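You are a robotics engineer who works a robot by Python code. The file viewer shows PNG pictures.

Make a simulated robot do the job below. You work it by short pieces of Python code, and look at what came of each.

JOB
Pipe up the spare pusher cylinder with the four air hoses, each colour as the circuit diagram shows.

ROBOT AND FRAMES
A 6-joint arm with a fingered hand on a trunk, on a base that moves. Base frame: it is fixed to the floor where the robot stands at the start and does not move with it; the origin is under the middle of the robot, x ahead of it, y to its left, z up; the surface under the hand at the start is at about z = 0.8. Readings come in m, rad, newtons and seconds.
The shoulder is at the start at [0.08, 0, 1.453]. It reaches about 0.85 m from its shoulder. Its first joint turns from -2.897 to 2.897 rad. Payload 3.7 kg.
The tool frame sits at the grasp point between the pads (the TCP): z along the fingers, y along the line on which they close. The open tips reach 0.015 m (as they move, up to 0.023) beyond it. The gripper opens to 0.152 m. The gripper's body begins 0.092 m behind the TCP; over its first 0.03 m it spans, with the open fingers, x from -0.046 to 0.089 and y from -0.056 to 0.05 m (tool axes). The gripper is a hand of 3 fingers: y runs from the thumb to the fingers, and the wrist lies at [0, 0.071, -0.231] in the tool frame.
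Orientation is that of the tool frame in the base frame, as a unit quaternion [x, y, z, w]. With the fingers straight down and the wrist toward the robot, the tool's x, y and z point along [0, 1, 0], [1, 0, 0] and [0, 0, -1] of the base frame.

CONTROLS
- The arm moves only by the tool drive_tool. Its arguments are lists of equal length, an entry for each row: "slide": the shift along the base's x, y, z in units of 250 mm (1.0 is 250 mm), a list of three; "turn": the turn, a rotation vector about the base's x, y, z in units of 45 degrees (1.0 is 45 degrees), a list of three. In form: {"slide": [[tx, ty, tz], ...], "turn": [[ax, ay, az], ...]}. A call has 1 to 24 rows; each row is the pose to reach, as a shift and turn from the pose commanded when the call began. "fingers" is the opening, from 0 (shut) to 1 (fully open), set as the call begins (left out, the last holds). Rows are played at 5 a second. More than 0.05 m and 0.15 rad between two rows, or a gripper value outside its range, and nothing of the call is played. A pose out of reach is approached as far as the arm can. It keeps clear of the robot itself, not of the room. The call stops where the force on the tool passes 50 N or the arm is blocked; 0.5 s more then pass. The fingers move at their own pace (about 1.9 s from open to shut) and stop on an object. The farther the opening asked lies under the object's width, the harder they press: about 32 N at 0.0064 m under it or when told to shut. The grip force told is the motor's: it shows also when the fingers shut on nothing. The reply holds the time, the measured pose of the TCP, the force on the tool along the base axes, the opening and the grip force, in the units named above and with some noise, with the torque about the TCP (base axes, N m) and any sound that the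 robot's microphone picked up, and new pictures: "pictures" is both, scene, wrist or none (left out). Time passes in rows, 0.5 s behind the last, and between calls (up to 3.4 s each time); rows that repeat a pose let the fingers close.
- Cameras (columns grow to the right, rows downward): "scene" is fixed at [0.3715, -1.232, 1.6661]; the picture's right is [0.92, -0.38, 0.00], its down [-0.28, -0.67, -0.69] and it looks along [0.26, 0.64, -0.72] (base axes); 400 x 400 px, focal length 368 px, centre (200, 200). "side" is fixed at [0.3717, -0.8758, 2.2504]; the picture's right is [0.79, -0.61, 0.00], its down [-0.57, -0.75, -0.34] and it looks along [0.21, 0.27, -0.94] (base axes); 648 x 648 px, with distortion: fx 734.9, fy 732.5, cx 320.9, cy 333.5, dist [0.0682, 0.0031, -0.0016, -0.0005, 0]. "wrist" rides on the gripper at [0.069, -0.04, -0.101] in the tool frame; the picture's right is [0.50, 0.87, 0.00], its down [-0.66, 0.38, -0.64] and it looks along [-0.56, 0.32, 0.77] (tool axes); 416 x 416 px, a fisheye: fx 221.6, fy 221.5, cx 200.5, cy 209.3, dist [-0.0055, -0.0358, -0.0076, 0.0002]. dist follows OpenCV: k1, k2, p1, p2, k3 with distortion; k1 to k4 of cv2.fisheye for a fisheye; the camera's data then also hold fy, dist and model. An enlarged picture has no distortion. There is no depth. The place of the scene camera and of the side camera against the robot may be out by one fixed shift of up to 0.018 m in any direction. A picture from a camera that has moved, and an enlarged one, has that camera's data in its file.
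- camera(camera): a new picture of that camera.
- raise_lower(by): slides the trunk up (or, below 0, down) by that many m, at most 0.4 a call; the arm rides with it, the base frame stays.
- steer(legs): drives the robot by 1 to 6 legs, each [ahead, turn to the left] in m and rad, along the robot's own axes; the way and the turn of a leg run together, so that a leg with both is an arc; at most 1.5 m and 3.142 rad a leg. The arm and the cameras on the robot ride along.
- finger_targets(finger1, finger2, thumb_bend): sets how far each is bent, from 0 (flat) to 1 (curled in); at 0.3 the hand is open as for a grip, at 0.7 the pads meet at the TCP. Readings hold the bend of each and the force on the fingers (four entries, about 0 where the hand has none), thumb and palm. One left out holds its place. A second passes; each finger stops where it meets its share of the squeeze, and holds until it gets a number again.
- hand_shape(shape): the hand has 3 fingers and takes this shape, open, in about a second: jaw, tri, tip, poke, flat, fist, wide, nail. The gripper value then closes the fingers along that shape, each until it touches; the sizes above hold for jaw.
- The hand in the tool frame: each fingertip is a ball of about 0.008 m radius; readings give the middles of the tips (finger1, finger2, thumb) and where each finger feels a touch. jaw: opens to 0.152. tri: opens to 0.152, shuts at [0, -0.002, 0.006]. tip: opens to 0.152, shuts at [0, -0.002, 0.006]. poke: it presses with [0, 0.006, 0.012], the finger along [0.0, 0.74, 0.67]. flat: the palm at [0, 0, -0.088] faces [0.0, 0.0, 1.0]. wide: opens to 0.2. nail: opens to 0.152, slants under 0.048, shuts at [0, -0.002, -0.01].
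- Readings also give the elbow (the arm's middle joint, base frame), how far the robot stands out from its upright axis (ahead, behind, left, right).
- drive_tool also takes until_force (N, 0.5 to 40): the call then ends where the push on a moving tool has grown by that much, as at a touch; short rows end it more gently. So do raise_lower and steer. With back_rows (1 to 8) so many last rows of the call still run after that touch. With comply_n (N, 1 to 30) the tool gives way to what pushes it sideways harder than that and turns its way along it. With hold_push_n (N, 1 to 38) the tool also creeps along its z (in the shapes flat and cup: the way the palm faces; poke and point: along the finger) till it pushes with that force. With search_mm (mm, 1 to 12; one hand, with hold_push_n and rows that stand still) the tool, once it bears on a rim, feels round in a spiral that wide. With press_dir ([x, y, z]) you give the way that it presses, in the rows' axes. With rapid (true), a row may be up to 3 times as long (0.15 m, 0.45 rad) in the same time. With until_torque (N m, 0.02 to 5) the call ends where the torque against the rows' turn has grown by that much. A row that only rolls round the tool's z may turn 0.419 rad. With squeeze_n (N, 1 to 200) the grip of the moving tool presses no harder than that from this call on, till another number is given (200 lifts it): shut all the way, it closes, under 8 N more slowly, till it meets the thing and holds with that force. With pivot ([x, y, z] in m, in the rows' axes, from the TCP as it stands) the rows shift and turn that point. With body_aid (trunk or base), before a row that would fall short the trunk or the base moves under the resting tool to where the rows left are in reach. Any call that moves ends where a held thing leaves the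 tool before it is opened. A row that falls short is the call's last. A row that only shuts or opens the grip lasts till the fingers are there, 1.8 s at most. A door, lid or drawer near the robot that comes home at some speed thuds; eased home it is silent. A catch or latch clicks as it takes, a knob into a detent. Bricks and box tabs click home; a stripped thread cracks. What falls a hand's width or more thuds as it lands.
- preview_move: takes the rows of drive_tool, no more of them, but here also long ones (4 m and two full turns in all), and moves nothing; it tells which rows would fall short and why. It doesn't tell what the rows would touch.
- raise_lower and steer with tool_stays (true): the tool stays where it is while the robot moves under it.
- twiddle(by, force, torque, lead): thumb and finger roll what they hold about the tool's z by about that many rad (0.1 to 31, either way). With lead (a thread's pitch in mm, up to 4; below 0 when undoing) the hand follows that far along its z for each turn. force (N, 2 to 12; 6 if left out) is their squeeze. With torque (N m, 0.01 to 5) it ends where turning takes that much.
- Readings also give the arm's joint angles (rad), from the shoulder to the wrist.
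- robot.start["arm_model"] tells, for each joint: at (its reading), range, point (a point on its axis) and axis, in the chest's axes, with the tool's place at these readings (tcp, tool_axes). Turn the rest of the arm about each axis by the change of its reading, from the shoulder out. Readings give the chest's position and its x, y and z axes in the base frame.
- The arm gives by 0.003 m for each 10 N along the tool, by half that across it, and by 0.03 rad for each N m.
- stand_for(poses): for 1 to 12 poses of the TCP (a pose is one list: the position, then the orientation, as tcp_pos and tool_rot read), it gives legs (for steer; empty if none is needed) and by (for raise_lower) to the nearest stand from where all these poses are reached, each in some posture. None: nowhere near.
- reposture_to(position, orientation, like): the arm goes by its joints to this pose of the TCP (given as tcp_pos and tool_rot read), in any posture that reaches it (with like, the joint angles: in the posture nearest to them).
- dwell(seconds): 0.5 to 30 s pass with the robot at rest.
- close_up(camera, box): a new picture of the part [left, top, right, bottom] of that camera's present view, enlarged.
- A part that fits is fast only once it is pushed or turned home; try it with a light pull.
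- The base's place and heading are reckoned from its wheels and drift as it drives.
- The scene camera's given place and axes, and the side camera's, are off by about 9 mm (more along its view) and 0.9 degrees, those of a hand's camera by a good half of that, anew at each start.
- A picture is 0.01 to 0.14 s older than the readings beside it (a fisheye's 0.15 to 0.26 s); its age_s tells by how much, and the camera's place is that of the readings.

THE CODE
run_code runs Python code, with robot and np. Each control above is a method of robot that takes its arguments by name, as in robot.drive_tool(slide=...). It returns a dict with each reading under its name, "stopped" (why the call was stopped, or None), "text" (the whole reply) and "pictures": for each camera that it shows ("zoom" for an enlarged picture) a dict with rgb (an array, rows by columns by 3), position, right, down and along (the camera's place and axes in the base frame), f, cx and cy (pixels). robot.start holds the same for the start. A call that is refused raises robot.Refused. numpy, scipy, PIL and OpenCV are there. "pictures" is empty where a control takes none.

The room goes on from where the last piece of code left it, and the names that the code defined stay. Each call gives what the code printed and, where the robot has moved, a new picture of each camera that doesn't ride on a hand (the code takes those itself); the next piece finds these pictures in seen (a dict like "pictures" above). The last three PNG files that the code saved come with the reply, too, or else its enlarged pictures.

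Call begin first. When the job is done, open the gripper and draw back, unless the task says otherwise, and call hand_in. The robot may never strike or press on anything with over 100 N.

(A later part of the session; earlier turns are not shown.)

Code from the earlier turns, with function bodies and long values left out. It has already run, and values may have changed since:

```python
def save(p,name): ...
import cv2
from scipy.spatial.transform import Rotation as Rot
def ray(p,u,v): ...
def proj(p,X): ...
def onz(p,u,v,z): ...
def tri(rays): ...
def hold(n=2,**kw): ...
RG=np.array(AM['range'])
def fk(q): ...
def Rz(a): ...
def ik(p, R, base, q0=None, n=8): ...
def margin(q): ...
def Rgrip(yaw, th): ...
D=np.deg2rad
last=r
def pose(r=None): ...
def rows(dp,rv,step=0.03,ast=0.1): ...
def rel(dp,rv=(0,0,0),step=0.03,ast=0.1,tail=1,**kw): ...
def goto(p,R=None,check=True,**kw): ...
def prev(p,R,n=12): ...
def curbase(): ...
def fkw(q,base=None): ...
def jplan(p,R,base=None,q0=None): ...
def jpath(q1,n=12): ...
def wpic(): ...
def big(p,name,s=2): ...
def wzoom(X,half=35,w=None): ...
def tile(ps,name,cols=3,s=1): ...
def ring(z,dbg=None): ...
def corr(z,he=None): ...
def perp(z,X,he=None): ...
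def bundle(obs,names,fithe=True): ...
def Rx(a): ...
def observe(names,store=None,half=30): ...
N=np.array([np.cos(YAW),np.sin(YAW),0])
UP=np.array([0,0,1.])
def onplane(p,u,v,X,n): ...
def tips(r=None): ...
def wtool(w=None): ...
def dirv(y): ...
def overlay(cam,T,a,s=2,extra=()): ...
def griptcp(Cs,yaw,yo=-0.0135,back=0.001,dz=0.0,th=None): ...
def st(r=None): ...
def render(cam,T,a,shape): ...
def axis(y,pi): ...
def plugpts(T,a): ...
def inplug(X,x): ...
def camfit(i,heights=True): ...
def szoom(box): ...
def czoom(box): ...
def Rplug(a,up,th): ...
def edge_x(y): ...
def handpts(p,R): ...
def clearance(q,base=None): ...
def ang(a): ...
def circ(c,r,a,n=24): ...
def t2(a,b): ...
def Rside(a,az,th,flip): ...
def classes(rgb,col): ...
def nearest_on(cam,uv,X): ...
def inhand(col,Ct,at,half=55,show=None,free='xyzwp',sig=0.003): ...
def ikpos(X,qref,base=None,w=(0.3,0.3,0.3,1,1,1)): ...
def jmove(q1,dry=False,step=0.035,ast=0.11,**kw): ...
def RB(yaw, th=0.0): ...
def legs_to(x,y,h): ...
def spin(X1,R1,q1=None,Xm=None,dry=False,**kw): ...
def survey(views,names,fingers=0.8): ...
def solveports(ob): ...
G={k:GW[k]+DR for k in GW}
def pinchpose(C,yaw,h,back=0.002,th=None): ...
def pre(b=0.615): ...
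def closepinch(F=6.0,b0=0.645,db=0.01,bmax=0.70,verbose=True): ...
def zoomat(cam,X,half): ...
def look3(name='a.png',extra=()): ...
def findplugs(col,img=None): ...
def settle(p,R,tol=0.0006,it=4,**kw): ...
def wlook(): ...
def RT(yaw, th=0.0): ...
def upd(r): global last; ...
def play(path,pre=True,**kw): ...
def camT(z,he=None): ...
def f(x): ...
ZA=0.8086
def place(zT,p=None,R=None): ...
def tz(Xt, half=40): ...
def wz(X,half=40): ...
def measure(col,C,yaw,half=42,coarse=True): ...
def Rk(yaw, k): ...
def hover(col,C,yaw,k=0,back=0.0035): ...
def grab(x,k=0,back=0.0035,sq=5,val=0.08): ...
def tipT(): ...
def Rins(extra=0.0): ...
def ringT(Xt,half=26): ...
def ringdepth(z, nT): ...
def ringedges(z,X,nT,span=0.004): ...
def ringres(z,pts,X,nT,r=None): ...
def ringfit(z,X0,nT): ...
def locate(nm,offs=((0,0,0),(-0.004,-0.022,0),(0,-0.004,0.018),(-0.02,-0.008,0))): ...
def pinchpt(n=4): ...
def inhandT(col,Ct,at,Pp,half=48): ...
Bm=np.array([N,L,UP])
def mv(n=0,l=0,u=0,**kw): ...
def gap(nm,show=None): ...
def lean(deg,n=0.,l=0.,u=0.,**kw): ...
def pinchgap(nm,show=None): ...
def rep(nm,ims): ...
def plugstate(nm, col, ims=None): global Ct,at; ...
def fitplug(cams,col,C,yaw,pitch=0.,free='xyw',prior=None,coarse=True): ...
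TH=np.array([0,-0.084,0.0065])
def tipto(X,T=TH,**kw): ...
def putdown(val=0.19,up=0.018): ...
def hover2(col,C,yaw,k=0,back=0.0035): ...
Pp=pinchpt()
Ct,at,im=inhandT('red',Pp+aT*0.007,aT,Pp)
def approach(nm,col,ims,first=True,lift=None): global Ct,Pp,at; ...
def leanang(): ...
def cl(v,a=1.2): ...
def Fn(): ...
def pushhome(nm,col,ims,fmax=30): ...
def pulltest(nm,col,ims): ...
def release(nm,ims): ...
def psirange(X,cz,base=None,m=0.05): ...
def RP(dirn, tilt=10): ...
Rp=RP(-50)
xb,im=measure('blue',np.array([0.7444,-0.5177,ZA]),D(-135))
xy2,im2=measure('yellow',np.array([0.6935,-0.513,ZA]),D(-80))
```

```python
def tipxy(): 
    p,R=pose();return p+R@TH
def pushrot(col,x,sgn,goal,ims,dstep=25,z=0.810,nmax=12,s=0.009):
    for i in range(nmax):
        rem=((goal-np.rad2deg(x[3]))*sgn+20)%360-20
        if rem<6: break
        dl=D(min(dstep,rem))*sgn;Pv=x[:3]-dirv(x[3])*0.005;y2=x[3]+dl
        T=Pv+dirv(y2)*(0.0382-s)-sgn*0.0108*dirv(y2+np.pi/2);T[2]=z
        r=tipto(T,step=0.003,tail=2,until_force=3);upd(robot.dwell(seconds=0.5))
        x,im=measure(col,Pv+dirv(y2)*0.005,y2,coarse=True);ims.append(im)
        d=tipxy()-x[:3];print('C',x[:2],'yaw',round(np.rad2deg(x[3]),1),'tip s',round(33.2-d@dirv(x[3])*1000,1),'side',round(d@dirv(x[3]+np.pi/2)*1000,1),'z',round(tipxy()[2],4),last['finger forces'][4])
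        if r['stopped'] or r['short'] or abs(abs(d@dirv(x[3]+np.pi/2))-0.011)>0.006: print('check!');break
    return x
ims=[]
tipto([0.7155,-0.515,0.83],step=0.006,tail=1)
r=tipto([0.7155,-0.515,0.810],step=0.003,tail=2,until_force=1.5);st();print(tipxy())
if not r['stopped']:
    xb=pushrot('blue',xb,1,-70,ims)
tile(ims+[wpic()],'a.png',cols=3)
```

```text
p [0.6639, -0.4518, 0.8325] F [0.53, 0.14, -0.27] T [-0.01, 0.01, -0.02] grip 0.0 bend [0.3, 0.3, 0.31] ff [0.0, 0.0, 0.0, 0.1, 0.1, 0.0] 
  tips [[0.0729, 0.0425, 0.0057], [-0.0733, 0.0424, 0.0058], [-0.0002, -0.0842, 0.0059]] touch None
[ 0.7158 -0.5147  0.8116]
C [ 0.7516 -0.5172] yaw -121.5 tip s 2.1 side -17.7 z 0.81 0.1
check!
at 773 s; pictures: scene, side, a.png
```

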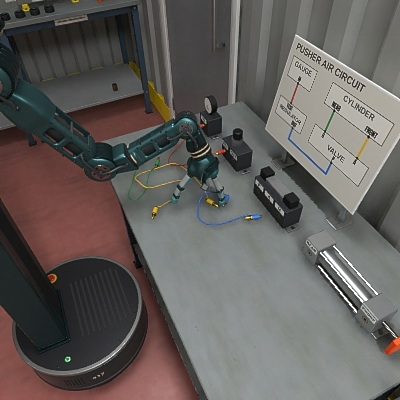

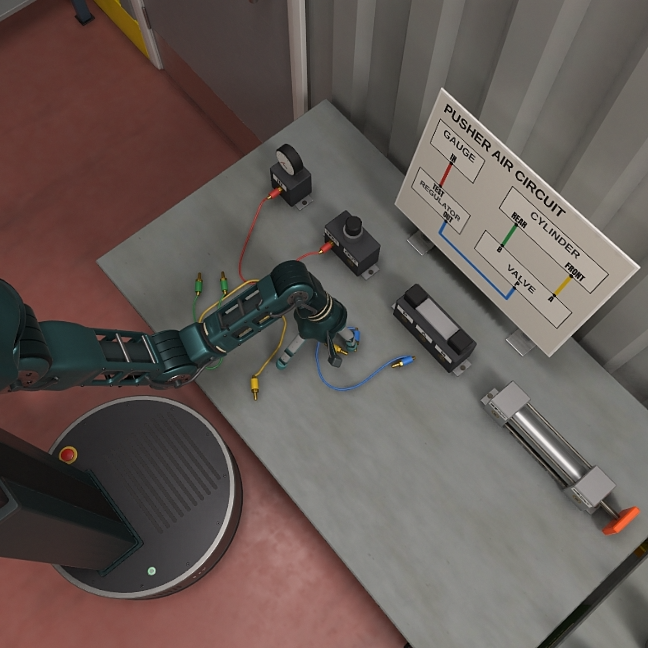

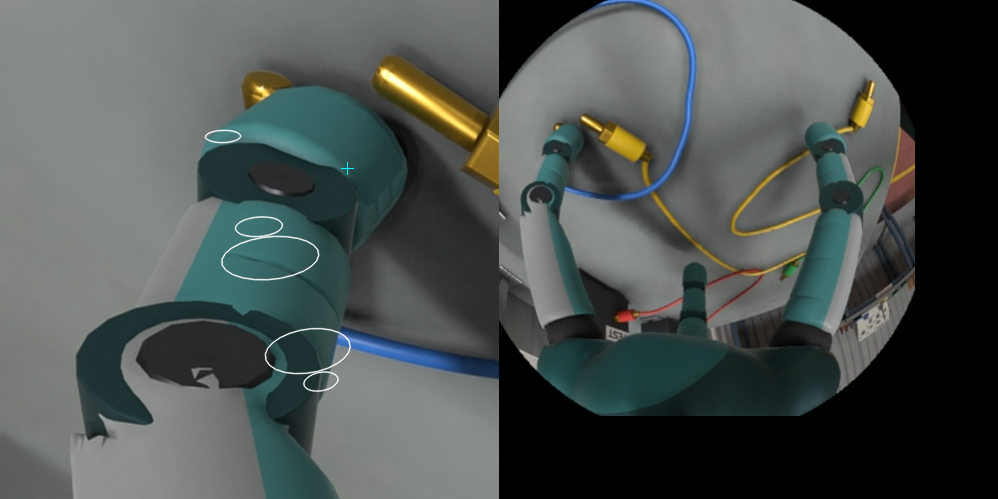

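```python
def measure2(col,C,yaw,cams=('scene','side')):
    zs=[zoomat(c,np.array(C),20 if c=='scene' else 28) for c in cams]
    x,T,a=fitplug(zs,col,np.array(C),yaw,free='xyw',coarse=True)
    return x,np.hstack([cv2.resize(overlay(z,T,a,1.0,[tipxy()]),(400,400)) for z in zs])
x,im=measure2('blue',[0.746,-0.519,ZA],D(-122));print(x,np.rad2deg(x[3]))
d=tipxy()-x[:3];print(round(33.2-d@dirv(x[3])*1000,1),round(d@dirv(x[3]+np.pi/2)*1000,1))
tile([im],'a.png')
```

```text
[ 0.7459 -0.524   0.8086 -2.3129  0.    ] -132.51828796731883
8.1 -11.8
at 773 s; pictures: a.png
```

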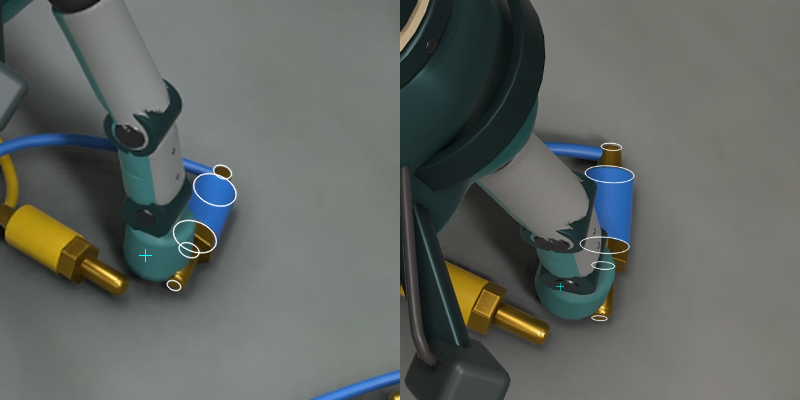

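```python
def pushrot(col,x,sgn,goal,ims,dstep=22,z=0.810,nmax=12,s=0.008,piv=0.014,meas=None):
    meas=meas or measure2
    for i in range(nmax):
        rem=((goal-np.rad2deg(x[3]))*sgn+40)%360-40
        if rem<6: break
        dl=D(min(dstep,rem))*sgn;Pv=x[:3]-dirv(x[3])*piv;y2=x[3]+dl
        T=Pv+dirv(y2)*(0.0332+piv-s)-sgn*0.0108*dirv(y2+np.pi/2);T[2]=z
        r=tipto(T,step=0.004,tail=2,until_force=3)
        x,im=meas(col,Pv+dirv(y2)*piv,y2);ims.append(im)
        d=tipxy()-x[:3];print('C',x[:2],'yaw',round(np.rad2deg(x[3]),1),'tip s',round(33.2-d@dirv(x[3])*1000,1),'side',round(d@dirv(x[3]+np.pi/2)*1000,1),'z',round(tipxy()[2],4),last['finger forces'][4])
        if r['stopped'] or r['short'] or abs(abs(d@dirv(x[3]+np.pi/2))-0.011)>0.006: print('check!');break
    return x
ims=[]
xb=pushrot('blue',x,1,-45,ims,nmax=4)
tile(ims,'a.png',cols=2)
```

```text
C [ 0.7461 -0.5407] yaw -133.7 tip s 19.0 side -5.0 z 0.8103 0.0
C [ 0.7369 -0.5532] yaw -106.0 tip s 23.0 side -2.8 z 0.8095 0.0
check!
at 776 s; pictures: scene, side, a.png
```

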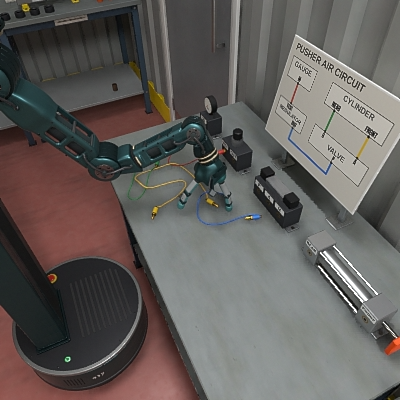

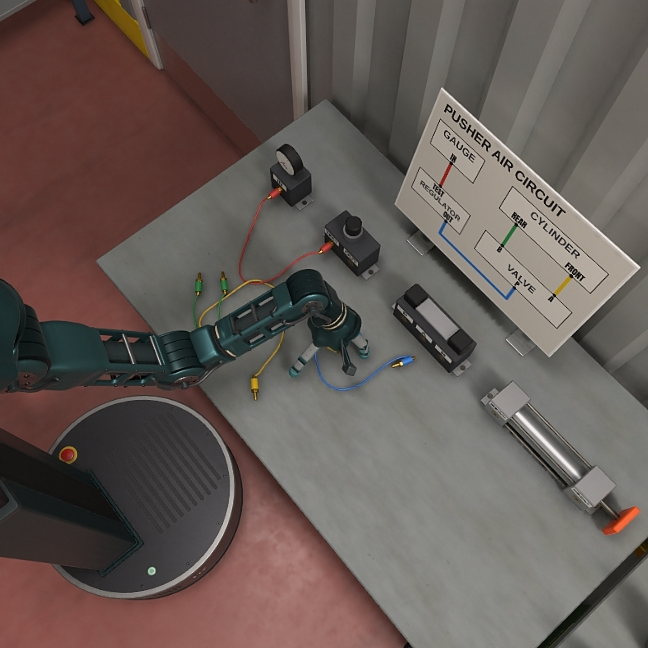

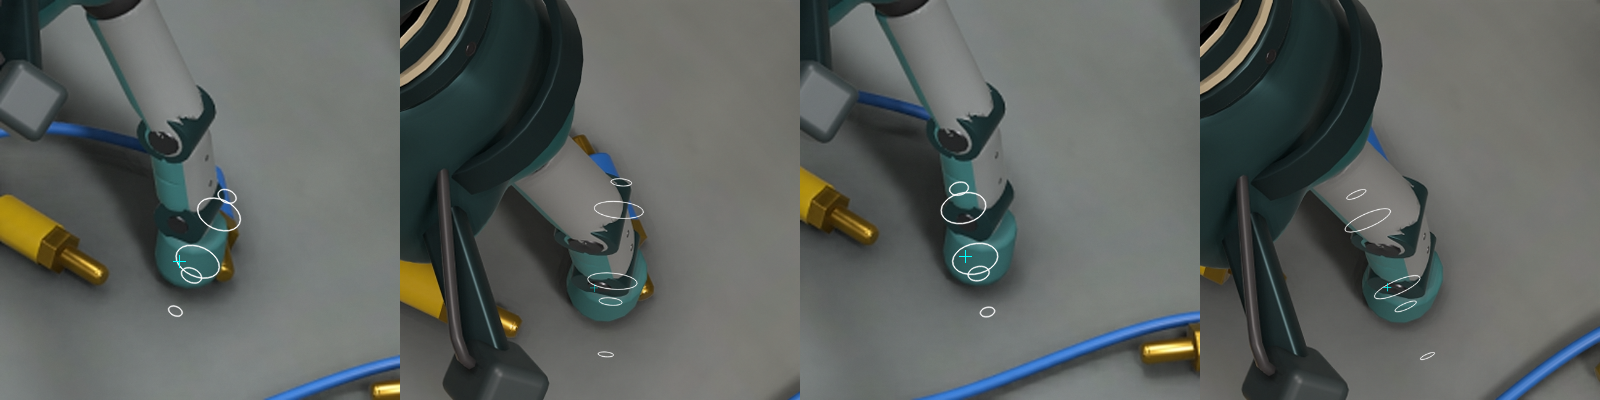

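```python
rel((-0.003,0,0.025),step=0.01,tail=0);rel((-0.045,0.01,0),step=0.015,tail=2);upd(robot.dwell(seconds=0.5))
x,im=measure('blue',np.array([0.75,-0.52,ZA]),D(-100),half=50);print(x,np.rad2deg(x[3]))
tile([im,wpic()],'a.png')
```

```text
[ 0.7457 -0.5259  0.8086 -1.6492  0.    ] -94.49093585509634
at 779 s; pictures: scene, side, a.png
```

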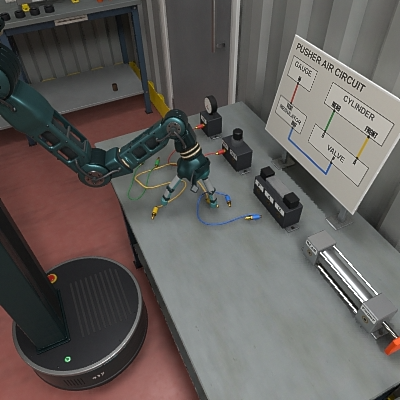

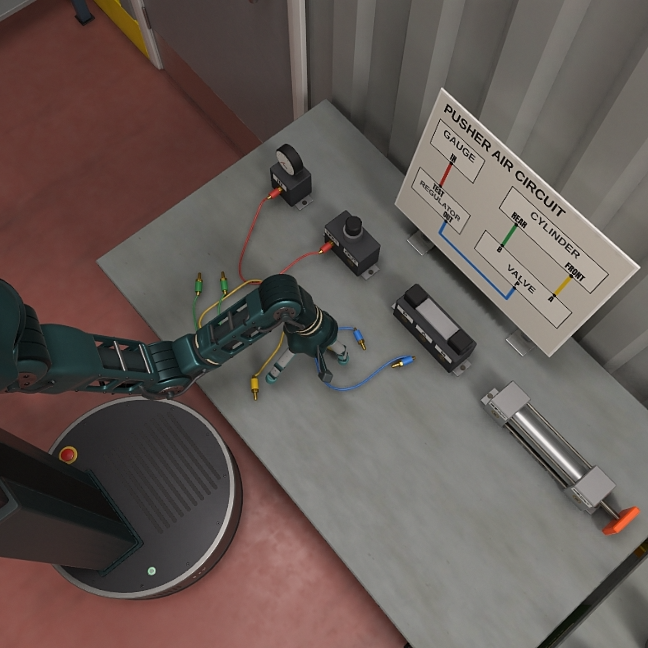

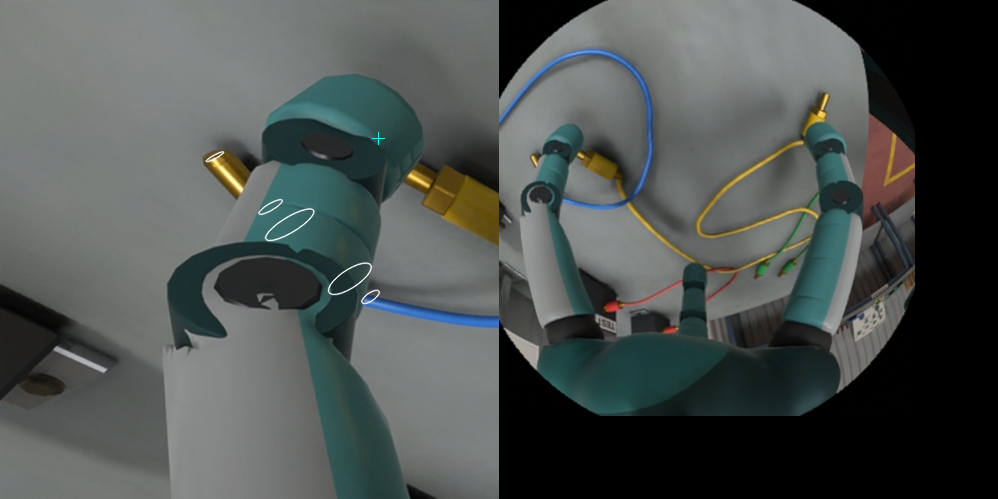

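```python
def look(col,C,yaw,off=0.055,z=0.845):
    T=tipxy()
    if T[2]<z-0.005: rel((0,0,z-T[2]),step=0.012,tail=0)
    p,R=pose();d=R@TH;d[2]=0;d/=np.linalg.norm(d)
    tipto(np.r_[(np.array(C)+d*off)[:2],z],step=0.02,tail=2);upd(robot.dwell(seconds=0.5))
    x,im=measure(col,np.array(C),yaw,half=46);print('look',x[:2],round(np.rad2deg(x[3]),1));return x,im
def arc(x,sgn,deg,z=0.810,s=0.008,piv=0.009,pre=0.005):
    Pv=x[:3]-dirv(x[3])*piv
    def P(y,o=0.):
        T=Pv+dirv(y)*(0.0332+piv-s)-sgn*(0.0108+o)*dirv(y+np.pi/2);T[2]=z;return T
    T=P(x[3],pre);tipto(np.r_[T[:2],0.835],step=0.02,tail=0)
    r=tipto(T,step=0.005,tail=1,until_force=2)
    if r['stopped']: return None
    p,R=pose();T0=p+R@TH;n=int(deg/5)+1
    pts=[P(x[3]+sgn*D(deg)*i/n)-T0 for i in range(n+1)];pts.append(pts[-1])
    r=upd(robot.drive_tool(slide=[(d/0.25).tolist() for d in pts],turn=[[0,0,0]]*len(pts),until_force=3))
    y=x[3]+sgn*D(deg);rel(-sgn*0.003*dirv(y+np.pi/2),tail=0)
    return Pv+dirv(y)*piv,y
ims=[]
xb,im=look('blue',x[:3],x[3]);ims.append(im)
o=arc(xb,1,45)
if o: xb,im=look('blue',*o);ims.append(im)
tile(ims+[wpic()],'a.png')
```

```text
look [ 0.7478 -0.5265] -104.2
look [ 0.7564 -0.5253] -64.5
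at 789 s; pictures: scene, side, a.png
```

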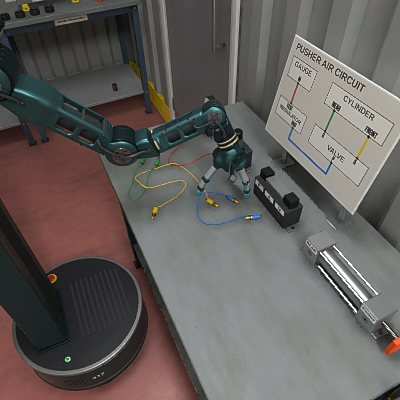

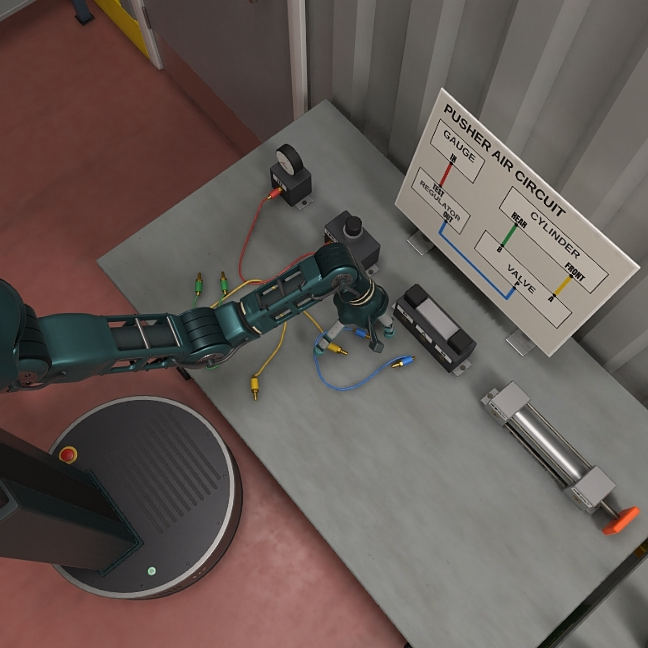

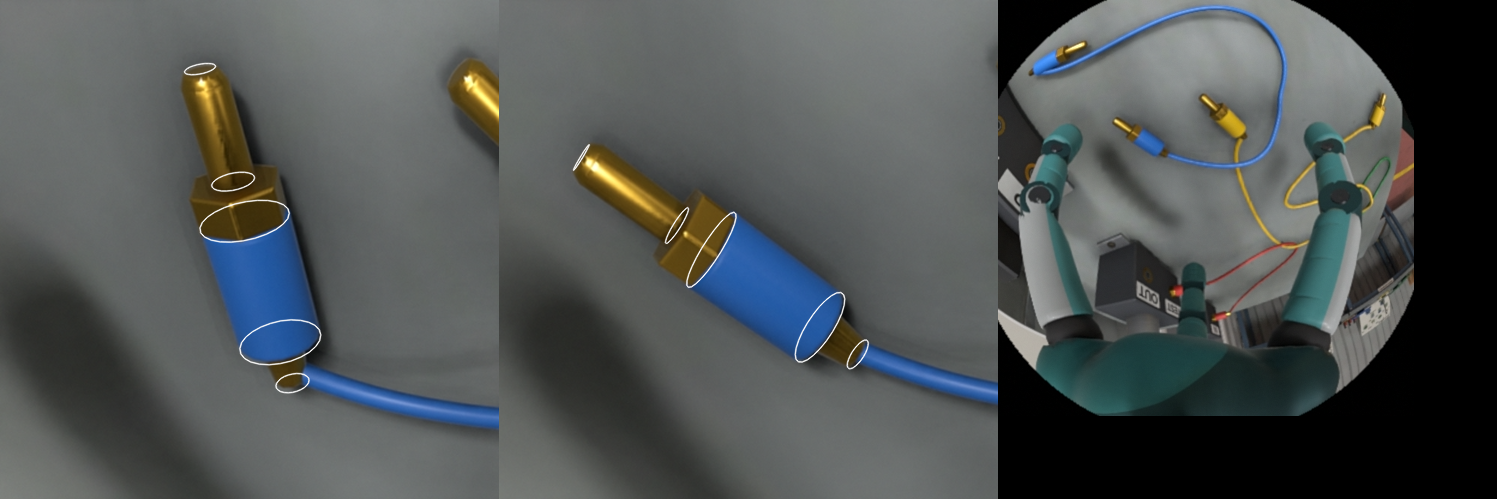

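```python
ims=[]
o=arc(xb,1,45)
if o: xb,im=look('blue',*o,off=0.042);ims.append(im)
for yw in (-35,-25,-15):
    for z in (0.80,0.865):
        q=jplan(np.r_[(xb[:3]-dirv(D(yw))*0.014)[:2],z],RB(D(yw)));print(yw,z,None if q is None else (q.round(2),round(margin(q),2)))
tile(ims+[wpic()],'a.png')
```

```text
look [ 0.7632 -0.5199] -27.1
-35 0.8 (array([ 0.18,  0.79,  0.  ,  0.78, -0.7 , -1.53, -1.62]), np.float64(0.48))
-35 0.865 (array([ 0.18,  0.79,  0.  ,  1.03, -0.71, -1.72, -1.78]), np.float64(0.29))
-25 0.8 (array([ 0.19,  0.73,  0.  ,  0.91, -0.68, -1.47, -1.8 ]), np.float64(0.54))
-25 0.865 (array([ 0.19,  0.74,  0.  ,  1.13, -0.68, -1.65, -1.95]), np.float64(0.36))
-15 0.8 (array([ 0.2 ,  0.67,  0.  ,  1.01, -0.63, -1.39, -1.98]), np.float64(0.62))
-15 0.865 (array([ 0.2 ,  0.7 ,  0.  ,  1.22, -0.62, -1.57, -2.12]), np.float64(0.43))
at 797 s; pictures: scene, side, a.png
```

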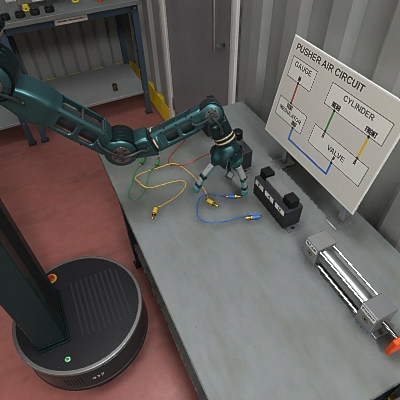

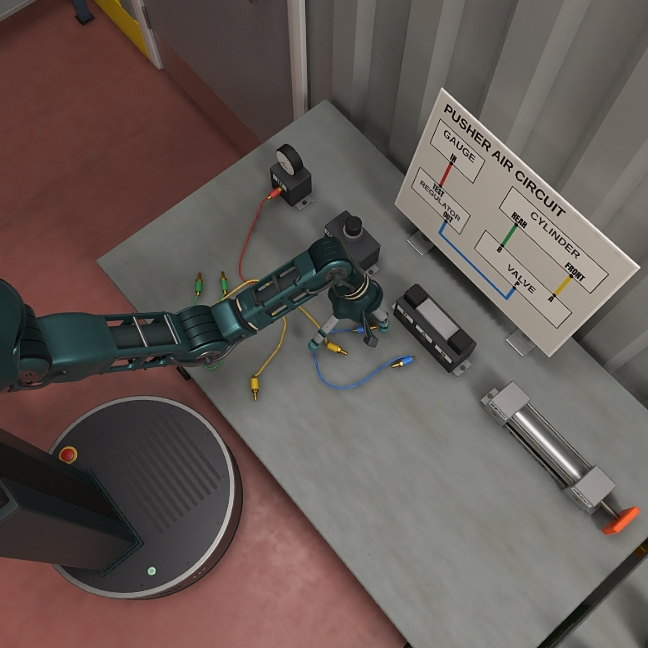

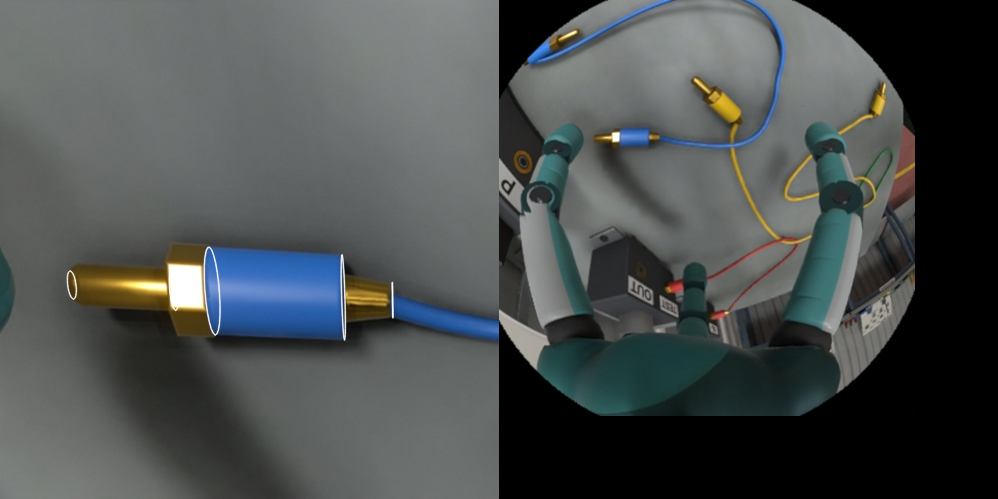

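```python
rel((-0.01,0,0.02),tail=0);upd(hold(7,fingers=0.3))
x,ims=hover('blue',xb[:3],xb[3],0,back=0.006)
tile(ims+[wpic()],'a.png',cols=3)
```

```text
[ 0.7608 -0.5204  0.8086 -0.4745  0.    ] -27.2
[ 0.7617 -0.5204  0.8086 -0.4758  0.    ] -27.3
at 807 s; pictures: scene, side, a.png
```

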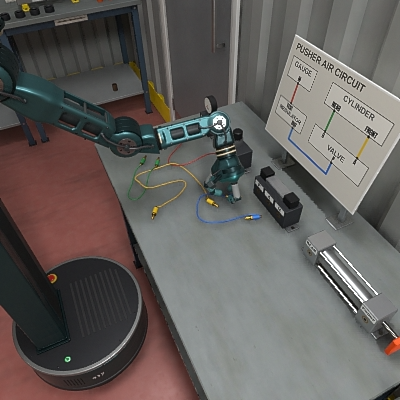

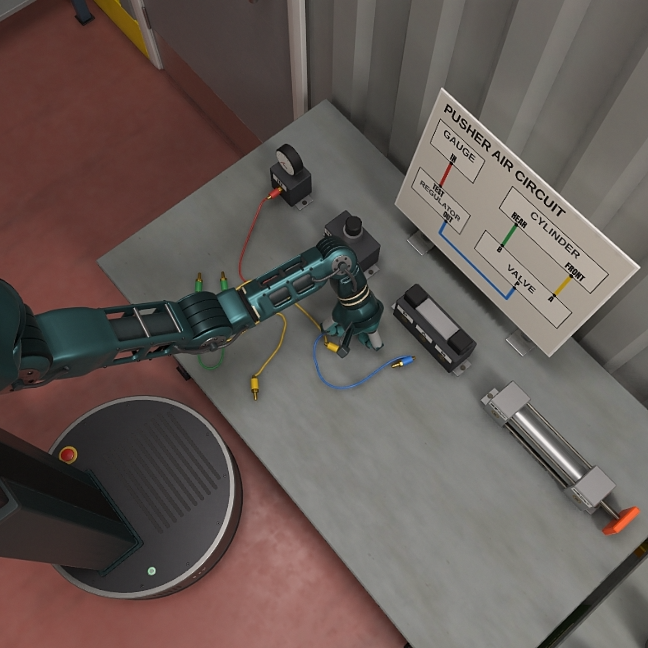

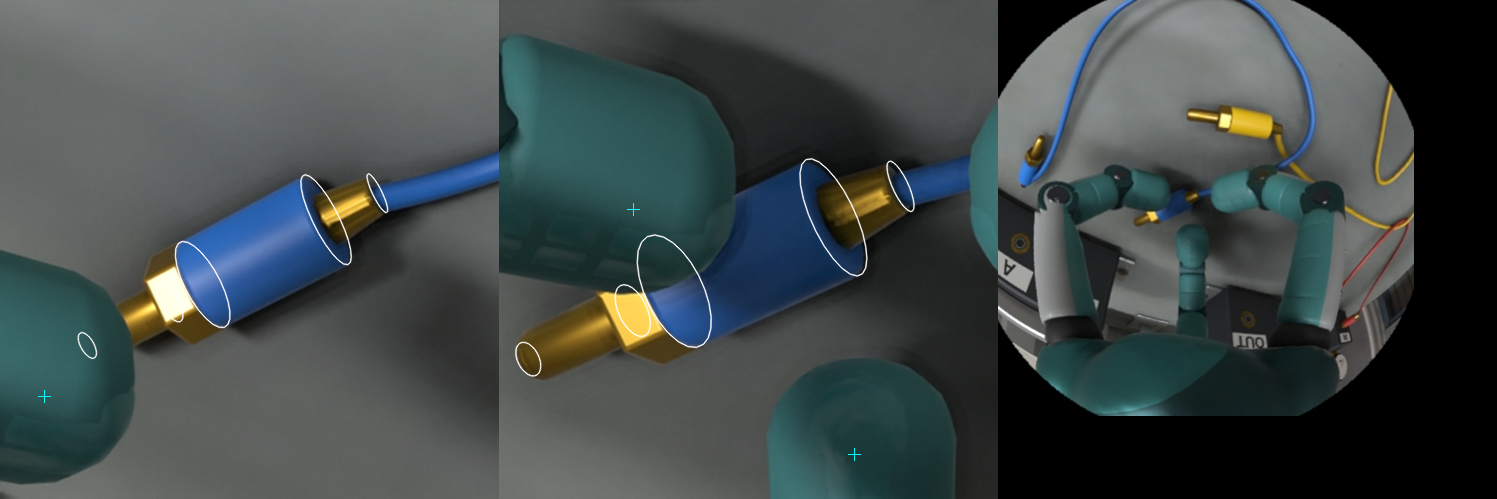

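```python
def take(col,x,k=0,back=0.006):
    global Pp,Ct,at
    grab(x,k,back=back)
    Pp=pinchpt(3);a0=Rk(0,k).T@np.array([1,0,0.])
    Ct,at,im=inhandT(col,Pp+a0*0.007,a0,Pp);print('in hand',np.rad2deg(ang(Rk(0,k)@at)))
    return im
im=take('blue',x)
tile([im,wpic()],'a.png',cols=3)
```

```text
STOPPED: stopped in row 6: the force on the tool changed by as much as was asked; the commanded pos
p [0.7497, -0.5133, 0.7991] F [-0.1, -1.1, -0.2] T [0.0, 0.02, 0.02] grip 0.0 bend [0.68, 0.68, 0.54] ff [0.1, 0.2, 0.1, 0.0, 0.0, 0.0] 
  tips [[0.0185, 0.0115, -0.0109], [-0.0202, 0.0113, -0.0099], [0.0001, -0.0237, -0.0105]] touch None
p [0.7502, -0.514, 0.7976] F [-0.98, -0.02, 3.02] T [-0.03, -0.02, -0.02] grip 4.8 bend [0.74, 0.73, 0.58] ff [0.0, 5.6, 0.0, 0.0, 5.8, 0.0] 
  tips [[0.0105, 0.0056, -0.0116], [-0.0126, 0.0072, -0.0106], [0.0001, -0.0161, -0.0106]] touch [None, [-0.0113, 0.0045, -0.0094], [-0.0026, -0.0119, -0.0082]]
p [0.7492, -0.5134, 0.8026] F [0.1, 0.1, -0.6] T [0.03, 0.0, 0.02] grip 4.4 bend [0.74, 0.72, 0.58] ff [0.0, 3.4, 0.1, 0.0, 3.4, 0.0] 
  tips [[0.0105, 0.0056, -0.0116], [-0.0133, 0.008, -0.0109], [0.0001, -0.0161, -0.0106]] touch [None, [-0.0103, 0.0016, -0.0105], [-0.0035, -0.0106, -0.01]]
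p [0.7491, -0.5131, 0.8269] F [-0.6, 0.9, 0.1] T [0.0, -0.03, 0.0] grip 5.3 bend [0.74, 0.72, 0.58] ff [0.1, 3.5, 0.1, 0.0, 3.4, 0.0] 
  tips [[0.0105, 0.0056, -0.0116], [-0.0133, 0.008, -0.0109], [0.0001, -0.0161, -0.0106]] touch [None, [-0.0098, 0.0017, -0.01], [-0.004, -0.0108, -0.0102]]
pinch at s=42.5 mm, off-axis [-0.4   0.56 -0.93]
in hand [-1.6228 -2.8052]
at 816 s; pictures: scene, side, a.png
```

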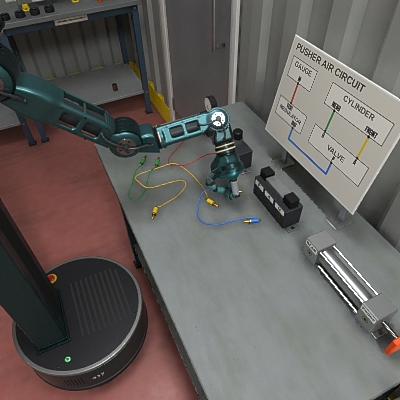

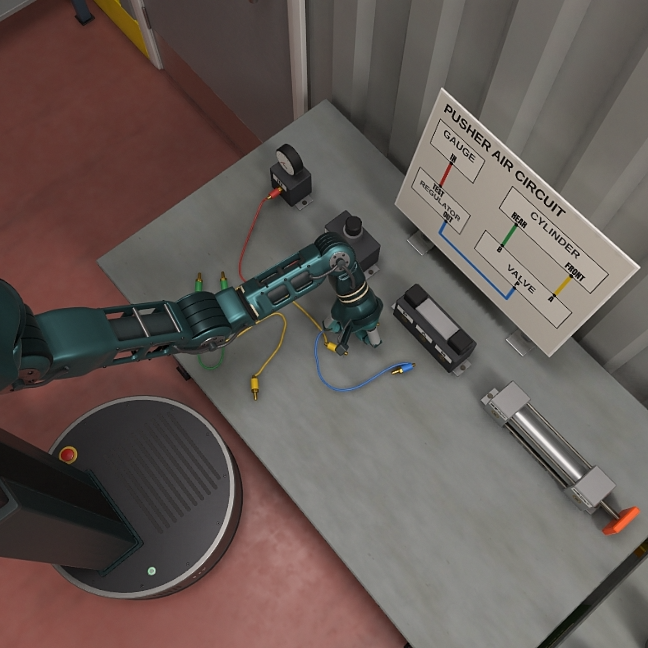

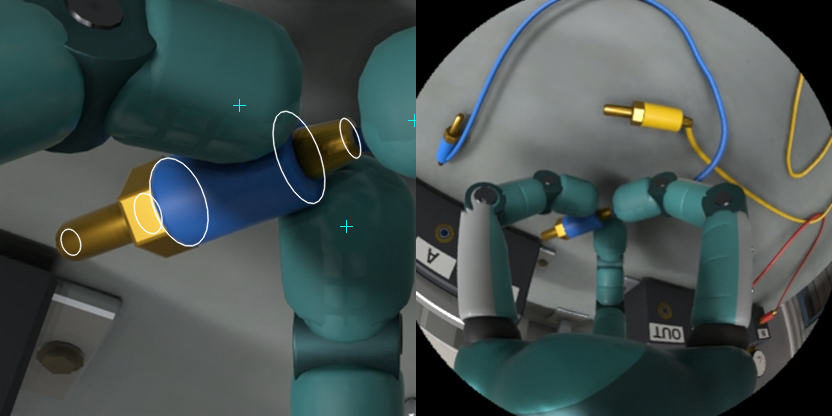

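```python
p,R=pose()
for X in ([0.745,-0.54,0.90],[0.735,-0.60,0.95]):
    q=jplan(X,RB(D(-5),D(10)));print(q,None if q is None else margin(q))
goto([0.745,-0.54,0.90],RB(D(-12),D(5)),check=False,step=0.008,ast=0.04,tail=0)
goto([0.735,-0.60,0.95],RB(D(-5),D(10)),check=False,step=0.008,ast=0.04,tail=3);st()
tile([wpic(),zoomat('scene',np.array([0.72,-0.56,0.85]),50),zoomat('side',np.array([0.72,-0.56,0.85]),81)],'a.png',cols=3)
```

```text
[ 0.2788  0.5788  0.      1.5494 -0.5003 -1.4886 -2.3247] 0.5185439936592737
[ 0.4094  0.6727  0.      1.578  -0.4167 -1.5512 -2.4743] 0.4559017014660356
p [0.7347, -0.6001, 0.9493] F [-0.21, -0.11, -0.22] T [0.04, 0.02, 0.02] grip 5.2 bend [0.74, 0.72, 0.58] ff [0.0, 3.5, 0.1, 0.0, 3.5, 0.0] 
  tips [[0.0099, 0.0065, -0.0118], [-0.0131, 0.0068, -0.0101], [0.0001, -0.0161, -0.0106]] touch [None, [-0.0095, 0.0018, -0.0098], [-0.0035, -0.0105, -0.0104]]
at 821 s; pictures: scene, side, a.png
```

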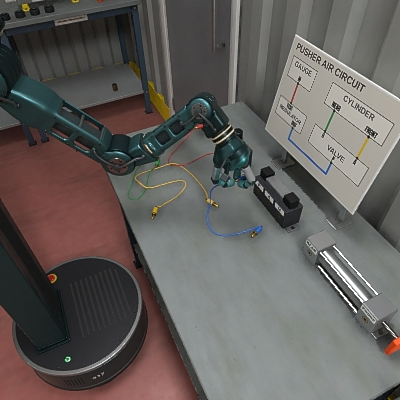

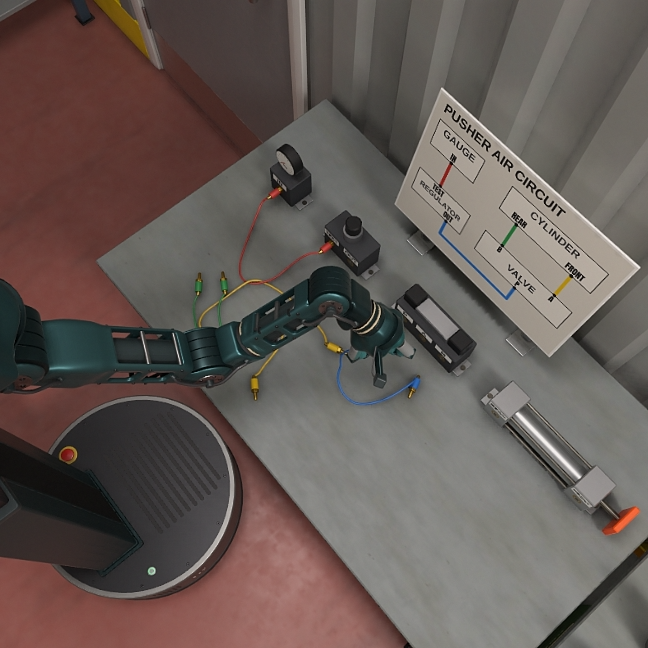

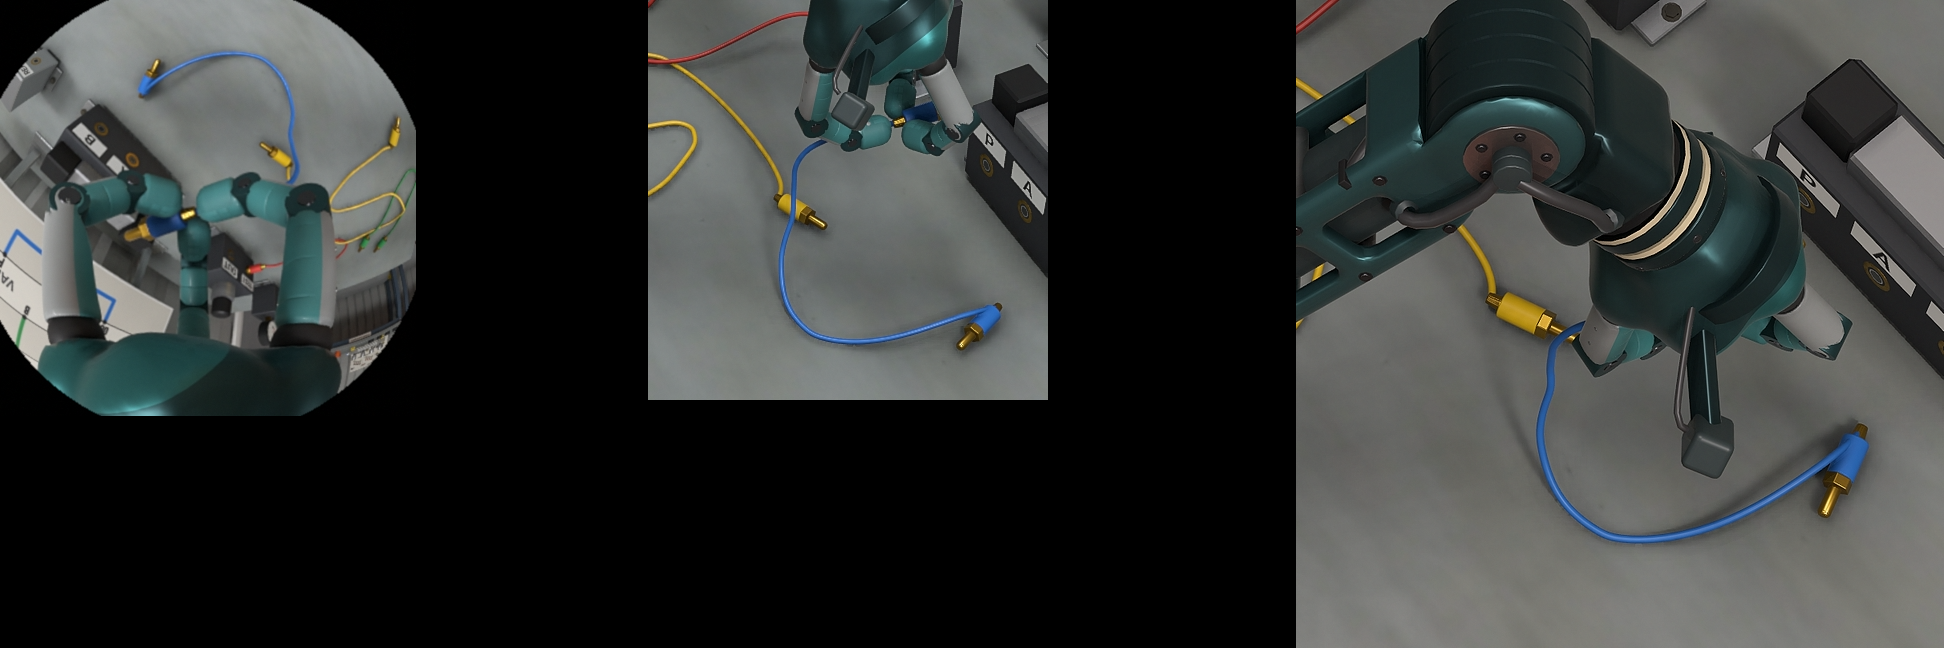

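```python
ims=[]
Pp=pinchpt(2);Ct,at,im=inhandT('blue',Ct,at,Pp);print('in hand',np.rad2deg(ang(RB(0)@at)))
Ri=Rins()
goto(G['P']-N*0.04+UP*0.03-Ri@tipT(),Ri,check=False,step=0.008,ast=0.04,tail=0)
g=approach('P','blue',ims);st()
tile(ims,'a.png',cols=3)
```

```text
pinch at s=41.9 mm, off-axis [-0.21  0.3  -0.6 ]
in hand [-3.377  -1.1829]
0 [ 0.3265  0.6905  0.      1.1028 -0.4197 -1.2161 -2.459 ] 0.54
15 [ 0.3535  0.5565  0.      1.2801 -0.3601 -1.0275 -2.378 ] 0.62
30 [ 0.3968  0.391   0.      1.4359 -0.3052 -0.7842 -2.2928] 0.71
pinch at s=41.5 mm, off-axis [-0.27  0.38 -0.59]
axis [-0.1 -0.2]
gap [20.7 -0.  -2.3]
gap [ 9.   0.4 -0. ]
gap [ 4.1 -0.3  0.3]
p [0.7807, -0.5662, 0.8317] F [-0.35, 0.02, -0.1] T [-0.03, 0.0, -0.01] grip 4.3 bend [0.74, 0.72, 0.58] ff [0.0, 3.4, 0.1, 0.0, 3.4, 0.0] 
  tips [[0.0099, 0.0065, -0.0118], [-0.0131, 0.0068, -0.0101], [-0.0001, -0.0159, -0.0093]] touch [None, [-0.0101, 0.0016, -0.0096], [-0.0035, -0.011, -0.0091]]
at 830 s; pictures: scene, side, a.png
```

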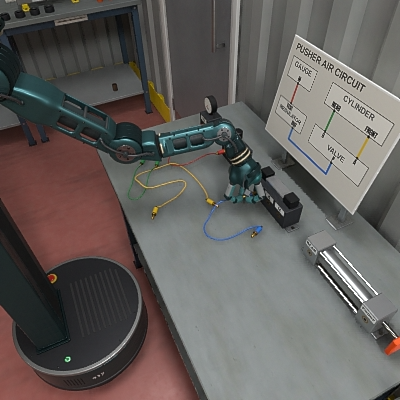

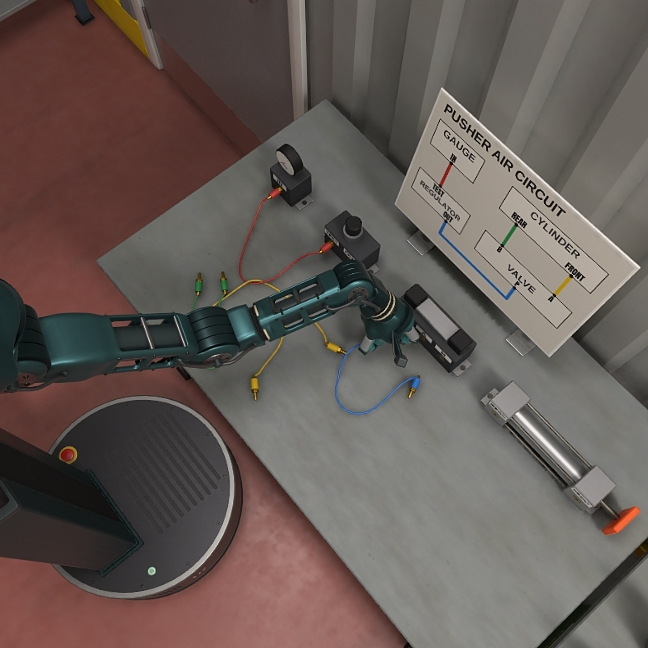

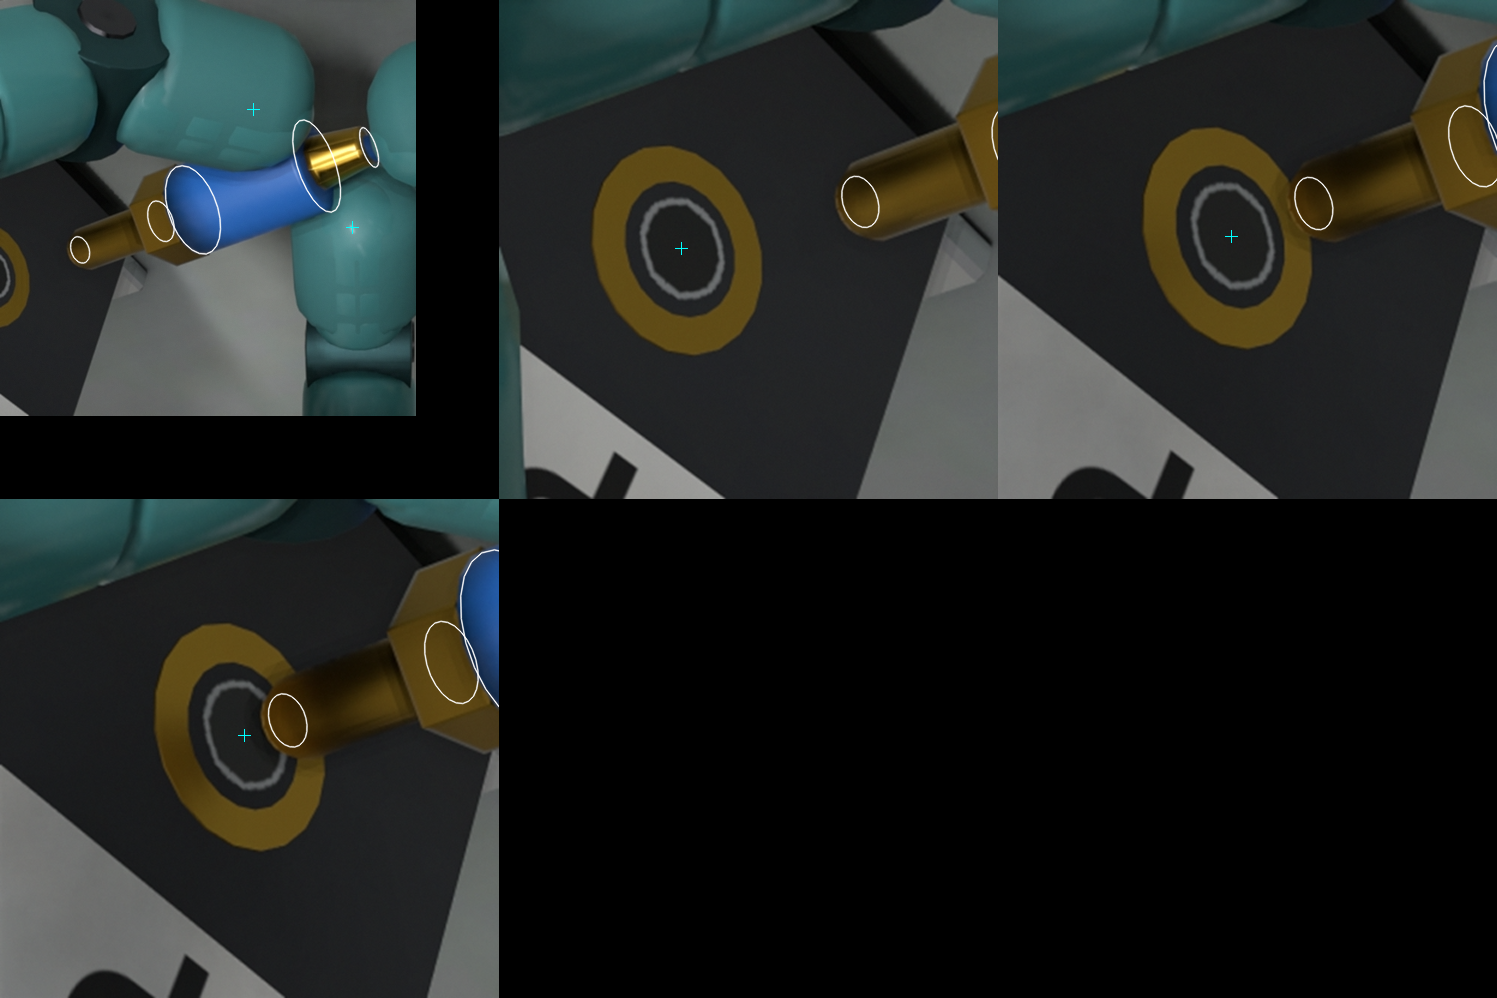

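```python
def feed(nm,col,g,ims,maxlean=26):
    p,R=pose();G[nm]=p+R@tipT()+Bm.T@g*1e-3
    mv(g[0]+1.5,0,0,step=0.001,tail=3);d,rp=plugstate(nm,col,ims)
    if d<0.3 and Fn()[0]<-1: print('not entering');return False
    mv(cl(4.5-d,3.5),0,0,step=0.001,tail=3);d,rp=plugstate(nm,col,ims)
    if d<3.2: print('shallow');return False
    for i,(a,n) in enumerate([(7,1.5),(6,2),(6,2.2),(6,2.2)]):
        if i==2: upd(hold(3,fingers=0.07,squeeze_n=8))
        a=min(a,maxlean-leanang())
        lean(max(a,0),n=n,l=cl(rp[1]*0.7),u=cl((rp[2]-0.3)*0.7));d,rp=plugstate(nm,col,ims);print('   lean',round(leanang(),1),last['ft_torque'])
        if d<3.5 or last['short'] or last['stopped'] or np.abs(Fn()[1:]).max()>4 or abs(last['ft_torque'][2])>0.15: print('check');return False
    return True
ims=[]
ok=feed('P','blue',g,ims);st()
tile(ims,'a.png',cols=3)
```

```text
depth 1.7 err at face [ 0.4 -0.8] axis deg [ 0.1 -0.8] pinch s 41.3 ring-pinch [39.6 -0.8 -0.3] F [ 0.4 -0.2 -0.5] ff [0.1 3.5 3.3]
  depth 4.0 err at face [ 0.6 -1.2] axis deg [ 0.5 -3.1] pinch s 41.0 ring-pinch [36.9 -1.  -1.3] F [-0.4  0.4 -0.4] ff [0.  3.5 3.3]
  depth 4.0 err at face [ 0.3 -1.7] axis deg [ 2.9 -1.5] pinch s 40.3 ring-pinch [36.3  0.7  0.2] F [-1.4  0.6 -0.2] ff [0.1 4.  3. ]
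   lean 7.9 [0.0, 0.02, 0.0]
  depth 5.1 err at face [-0.4 -0.9] axis deg [1.4 2. ] pinch s 40.3 ring-pinch [35.3  0.1  1.1] F [-2.9  0.2 -0.3] ff [0.  3.6 3.2]
   lean 14.2 [0.01, -0.02, 0.03]
  depth 7.7 err at face [-0.7 -0.4] axis deg [0.7 2.1] pinch s 40.4 ring-pinch [32.7 -0.2  0.3] F [-3.9  0.8 -1.5] ff [0.  8.5 7.4]
   lean 20.0 [0.0, 0.0, 0.02]
  depth 9.3 err at face [-0.5 -0.6] axis deg [0.9 1. ] pinch s 41.0 ring-pinch [31.8 -0.3 -0.3] F [-5.2  1.  -1.2] ff [0.  9.2 8.9]
   lean 25.9 [0.03, 0.03, -0.01]
p [0.799, -0.5648, 0.8269] F [-5.26, 0.76, -1.18] T [0.03, 0.03, -0.01] grip 8.1 bend [0.75, 0.73, 0.58] ff [0.0, 9.2, 0.1, 0.0, 8.9, 0.0] 
  tips [[0.0086, 0.0048, -0.0132], [-0.0119, 0.0067, -0.0105], [-0.001, -0.0161, -0.0103]] touch [None, [-0.0103, 0.001, -0.0069], [-0.0034, -0.0106, -0.0072]]
at 842 s; pictures: scene, side, a.png
```

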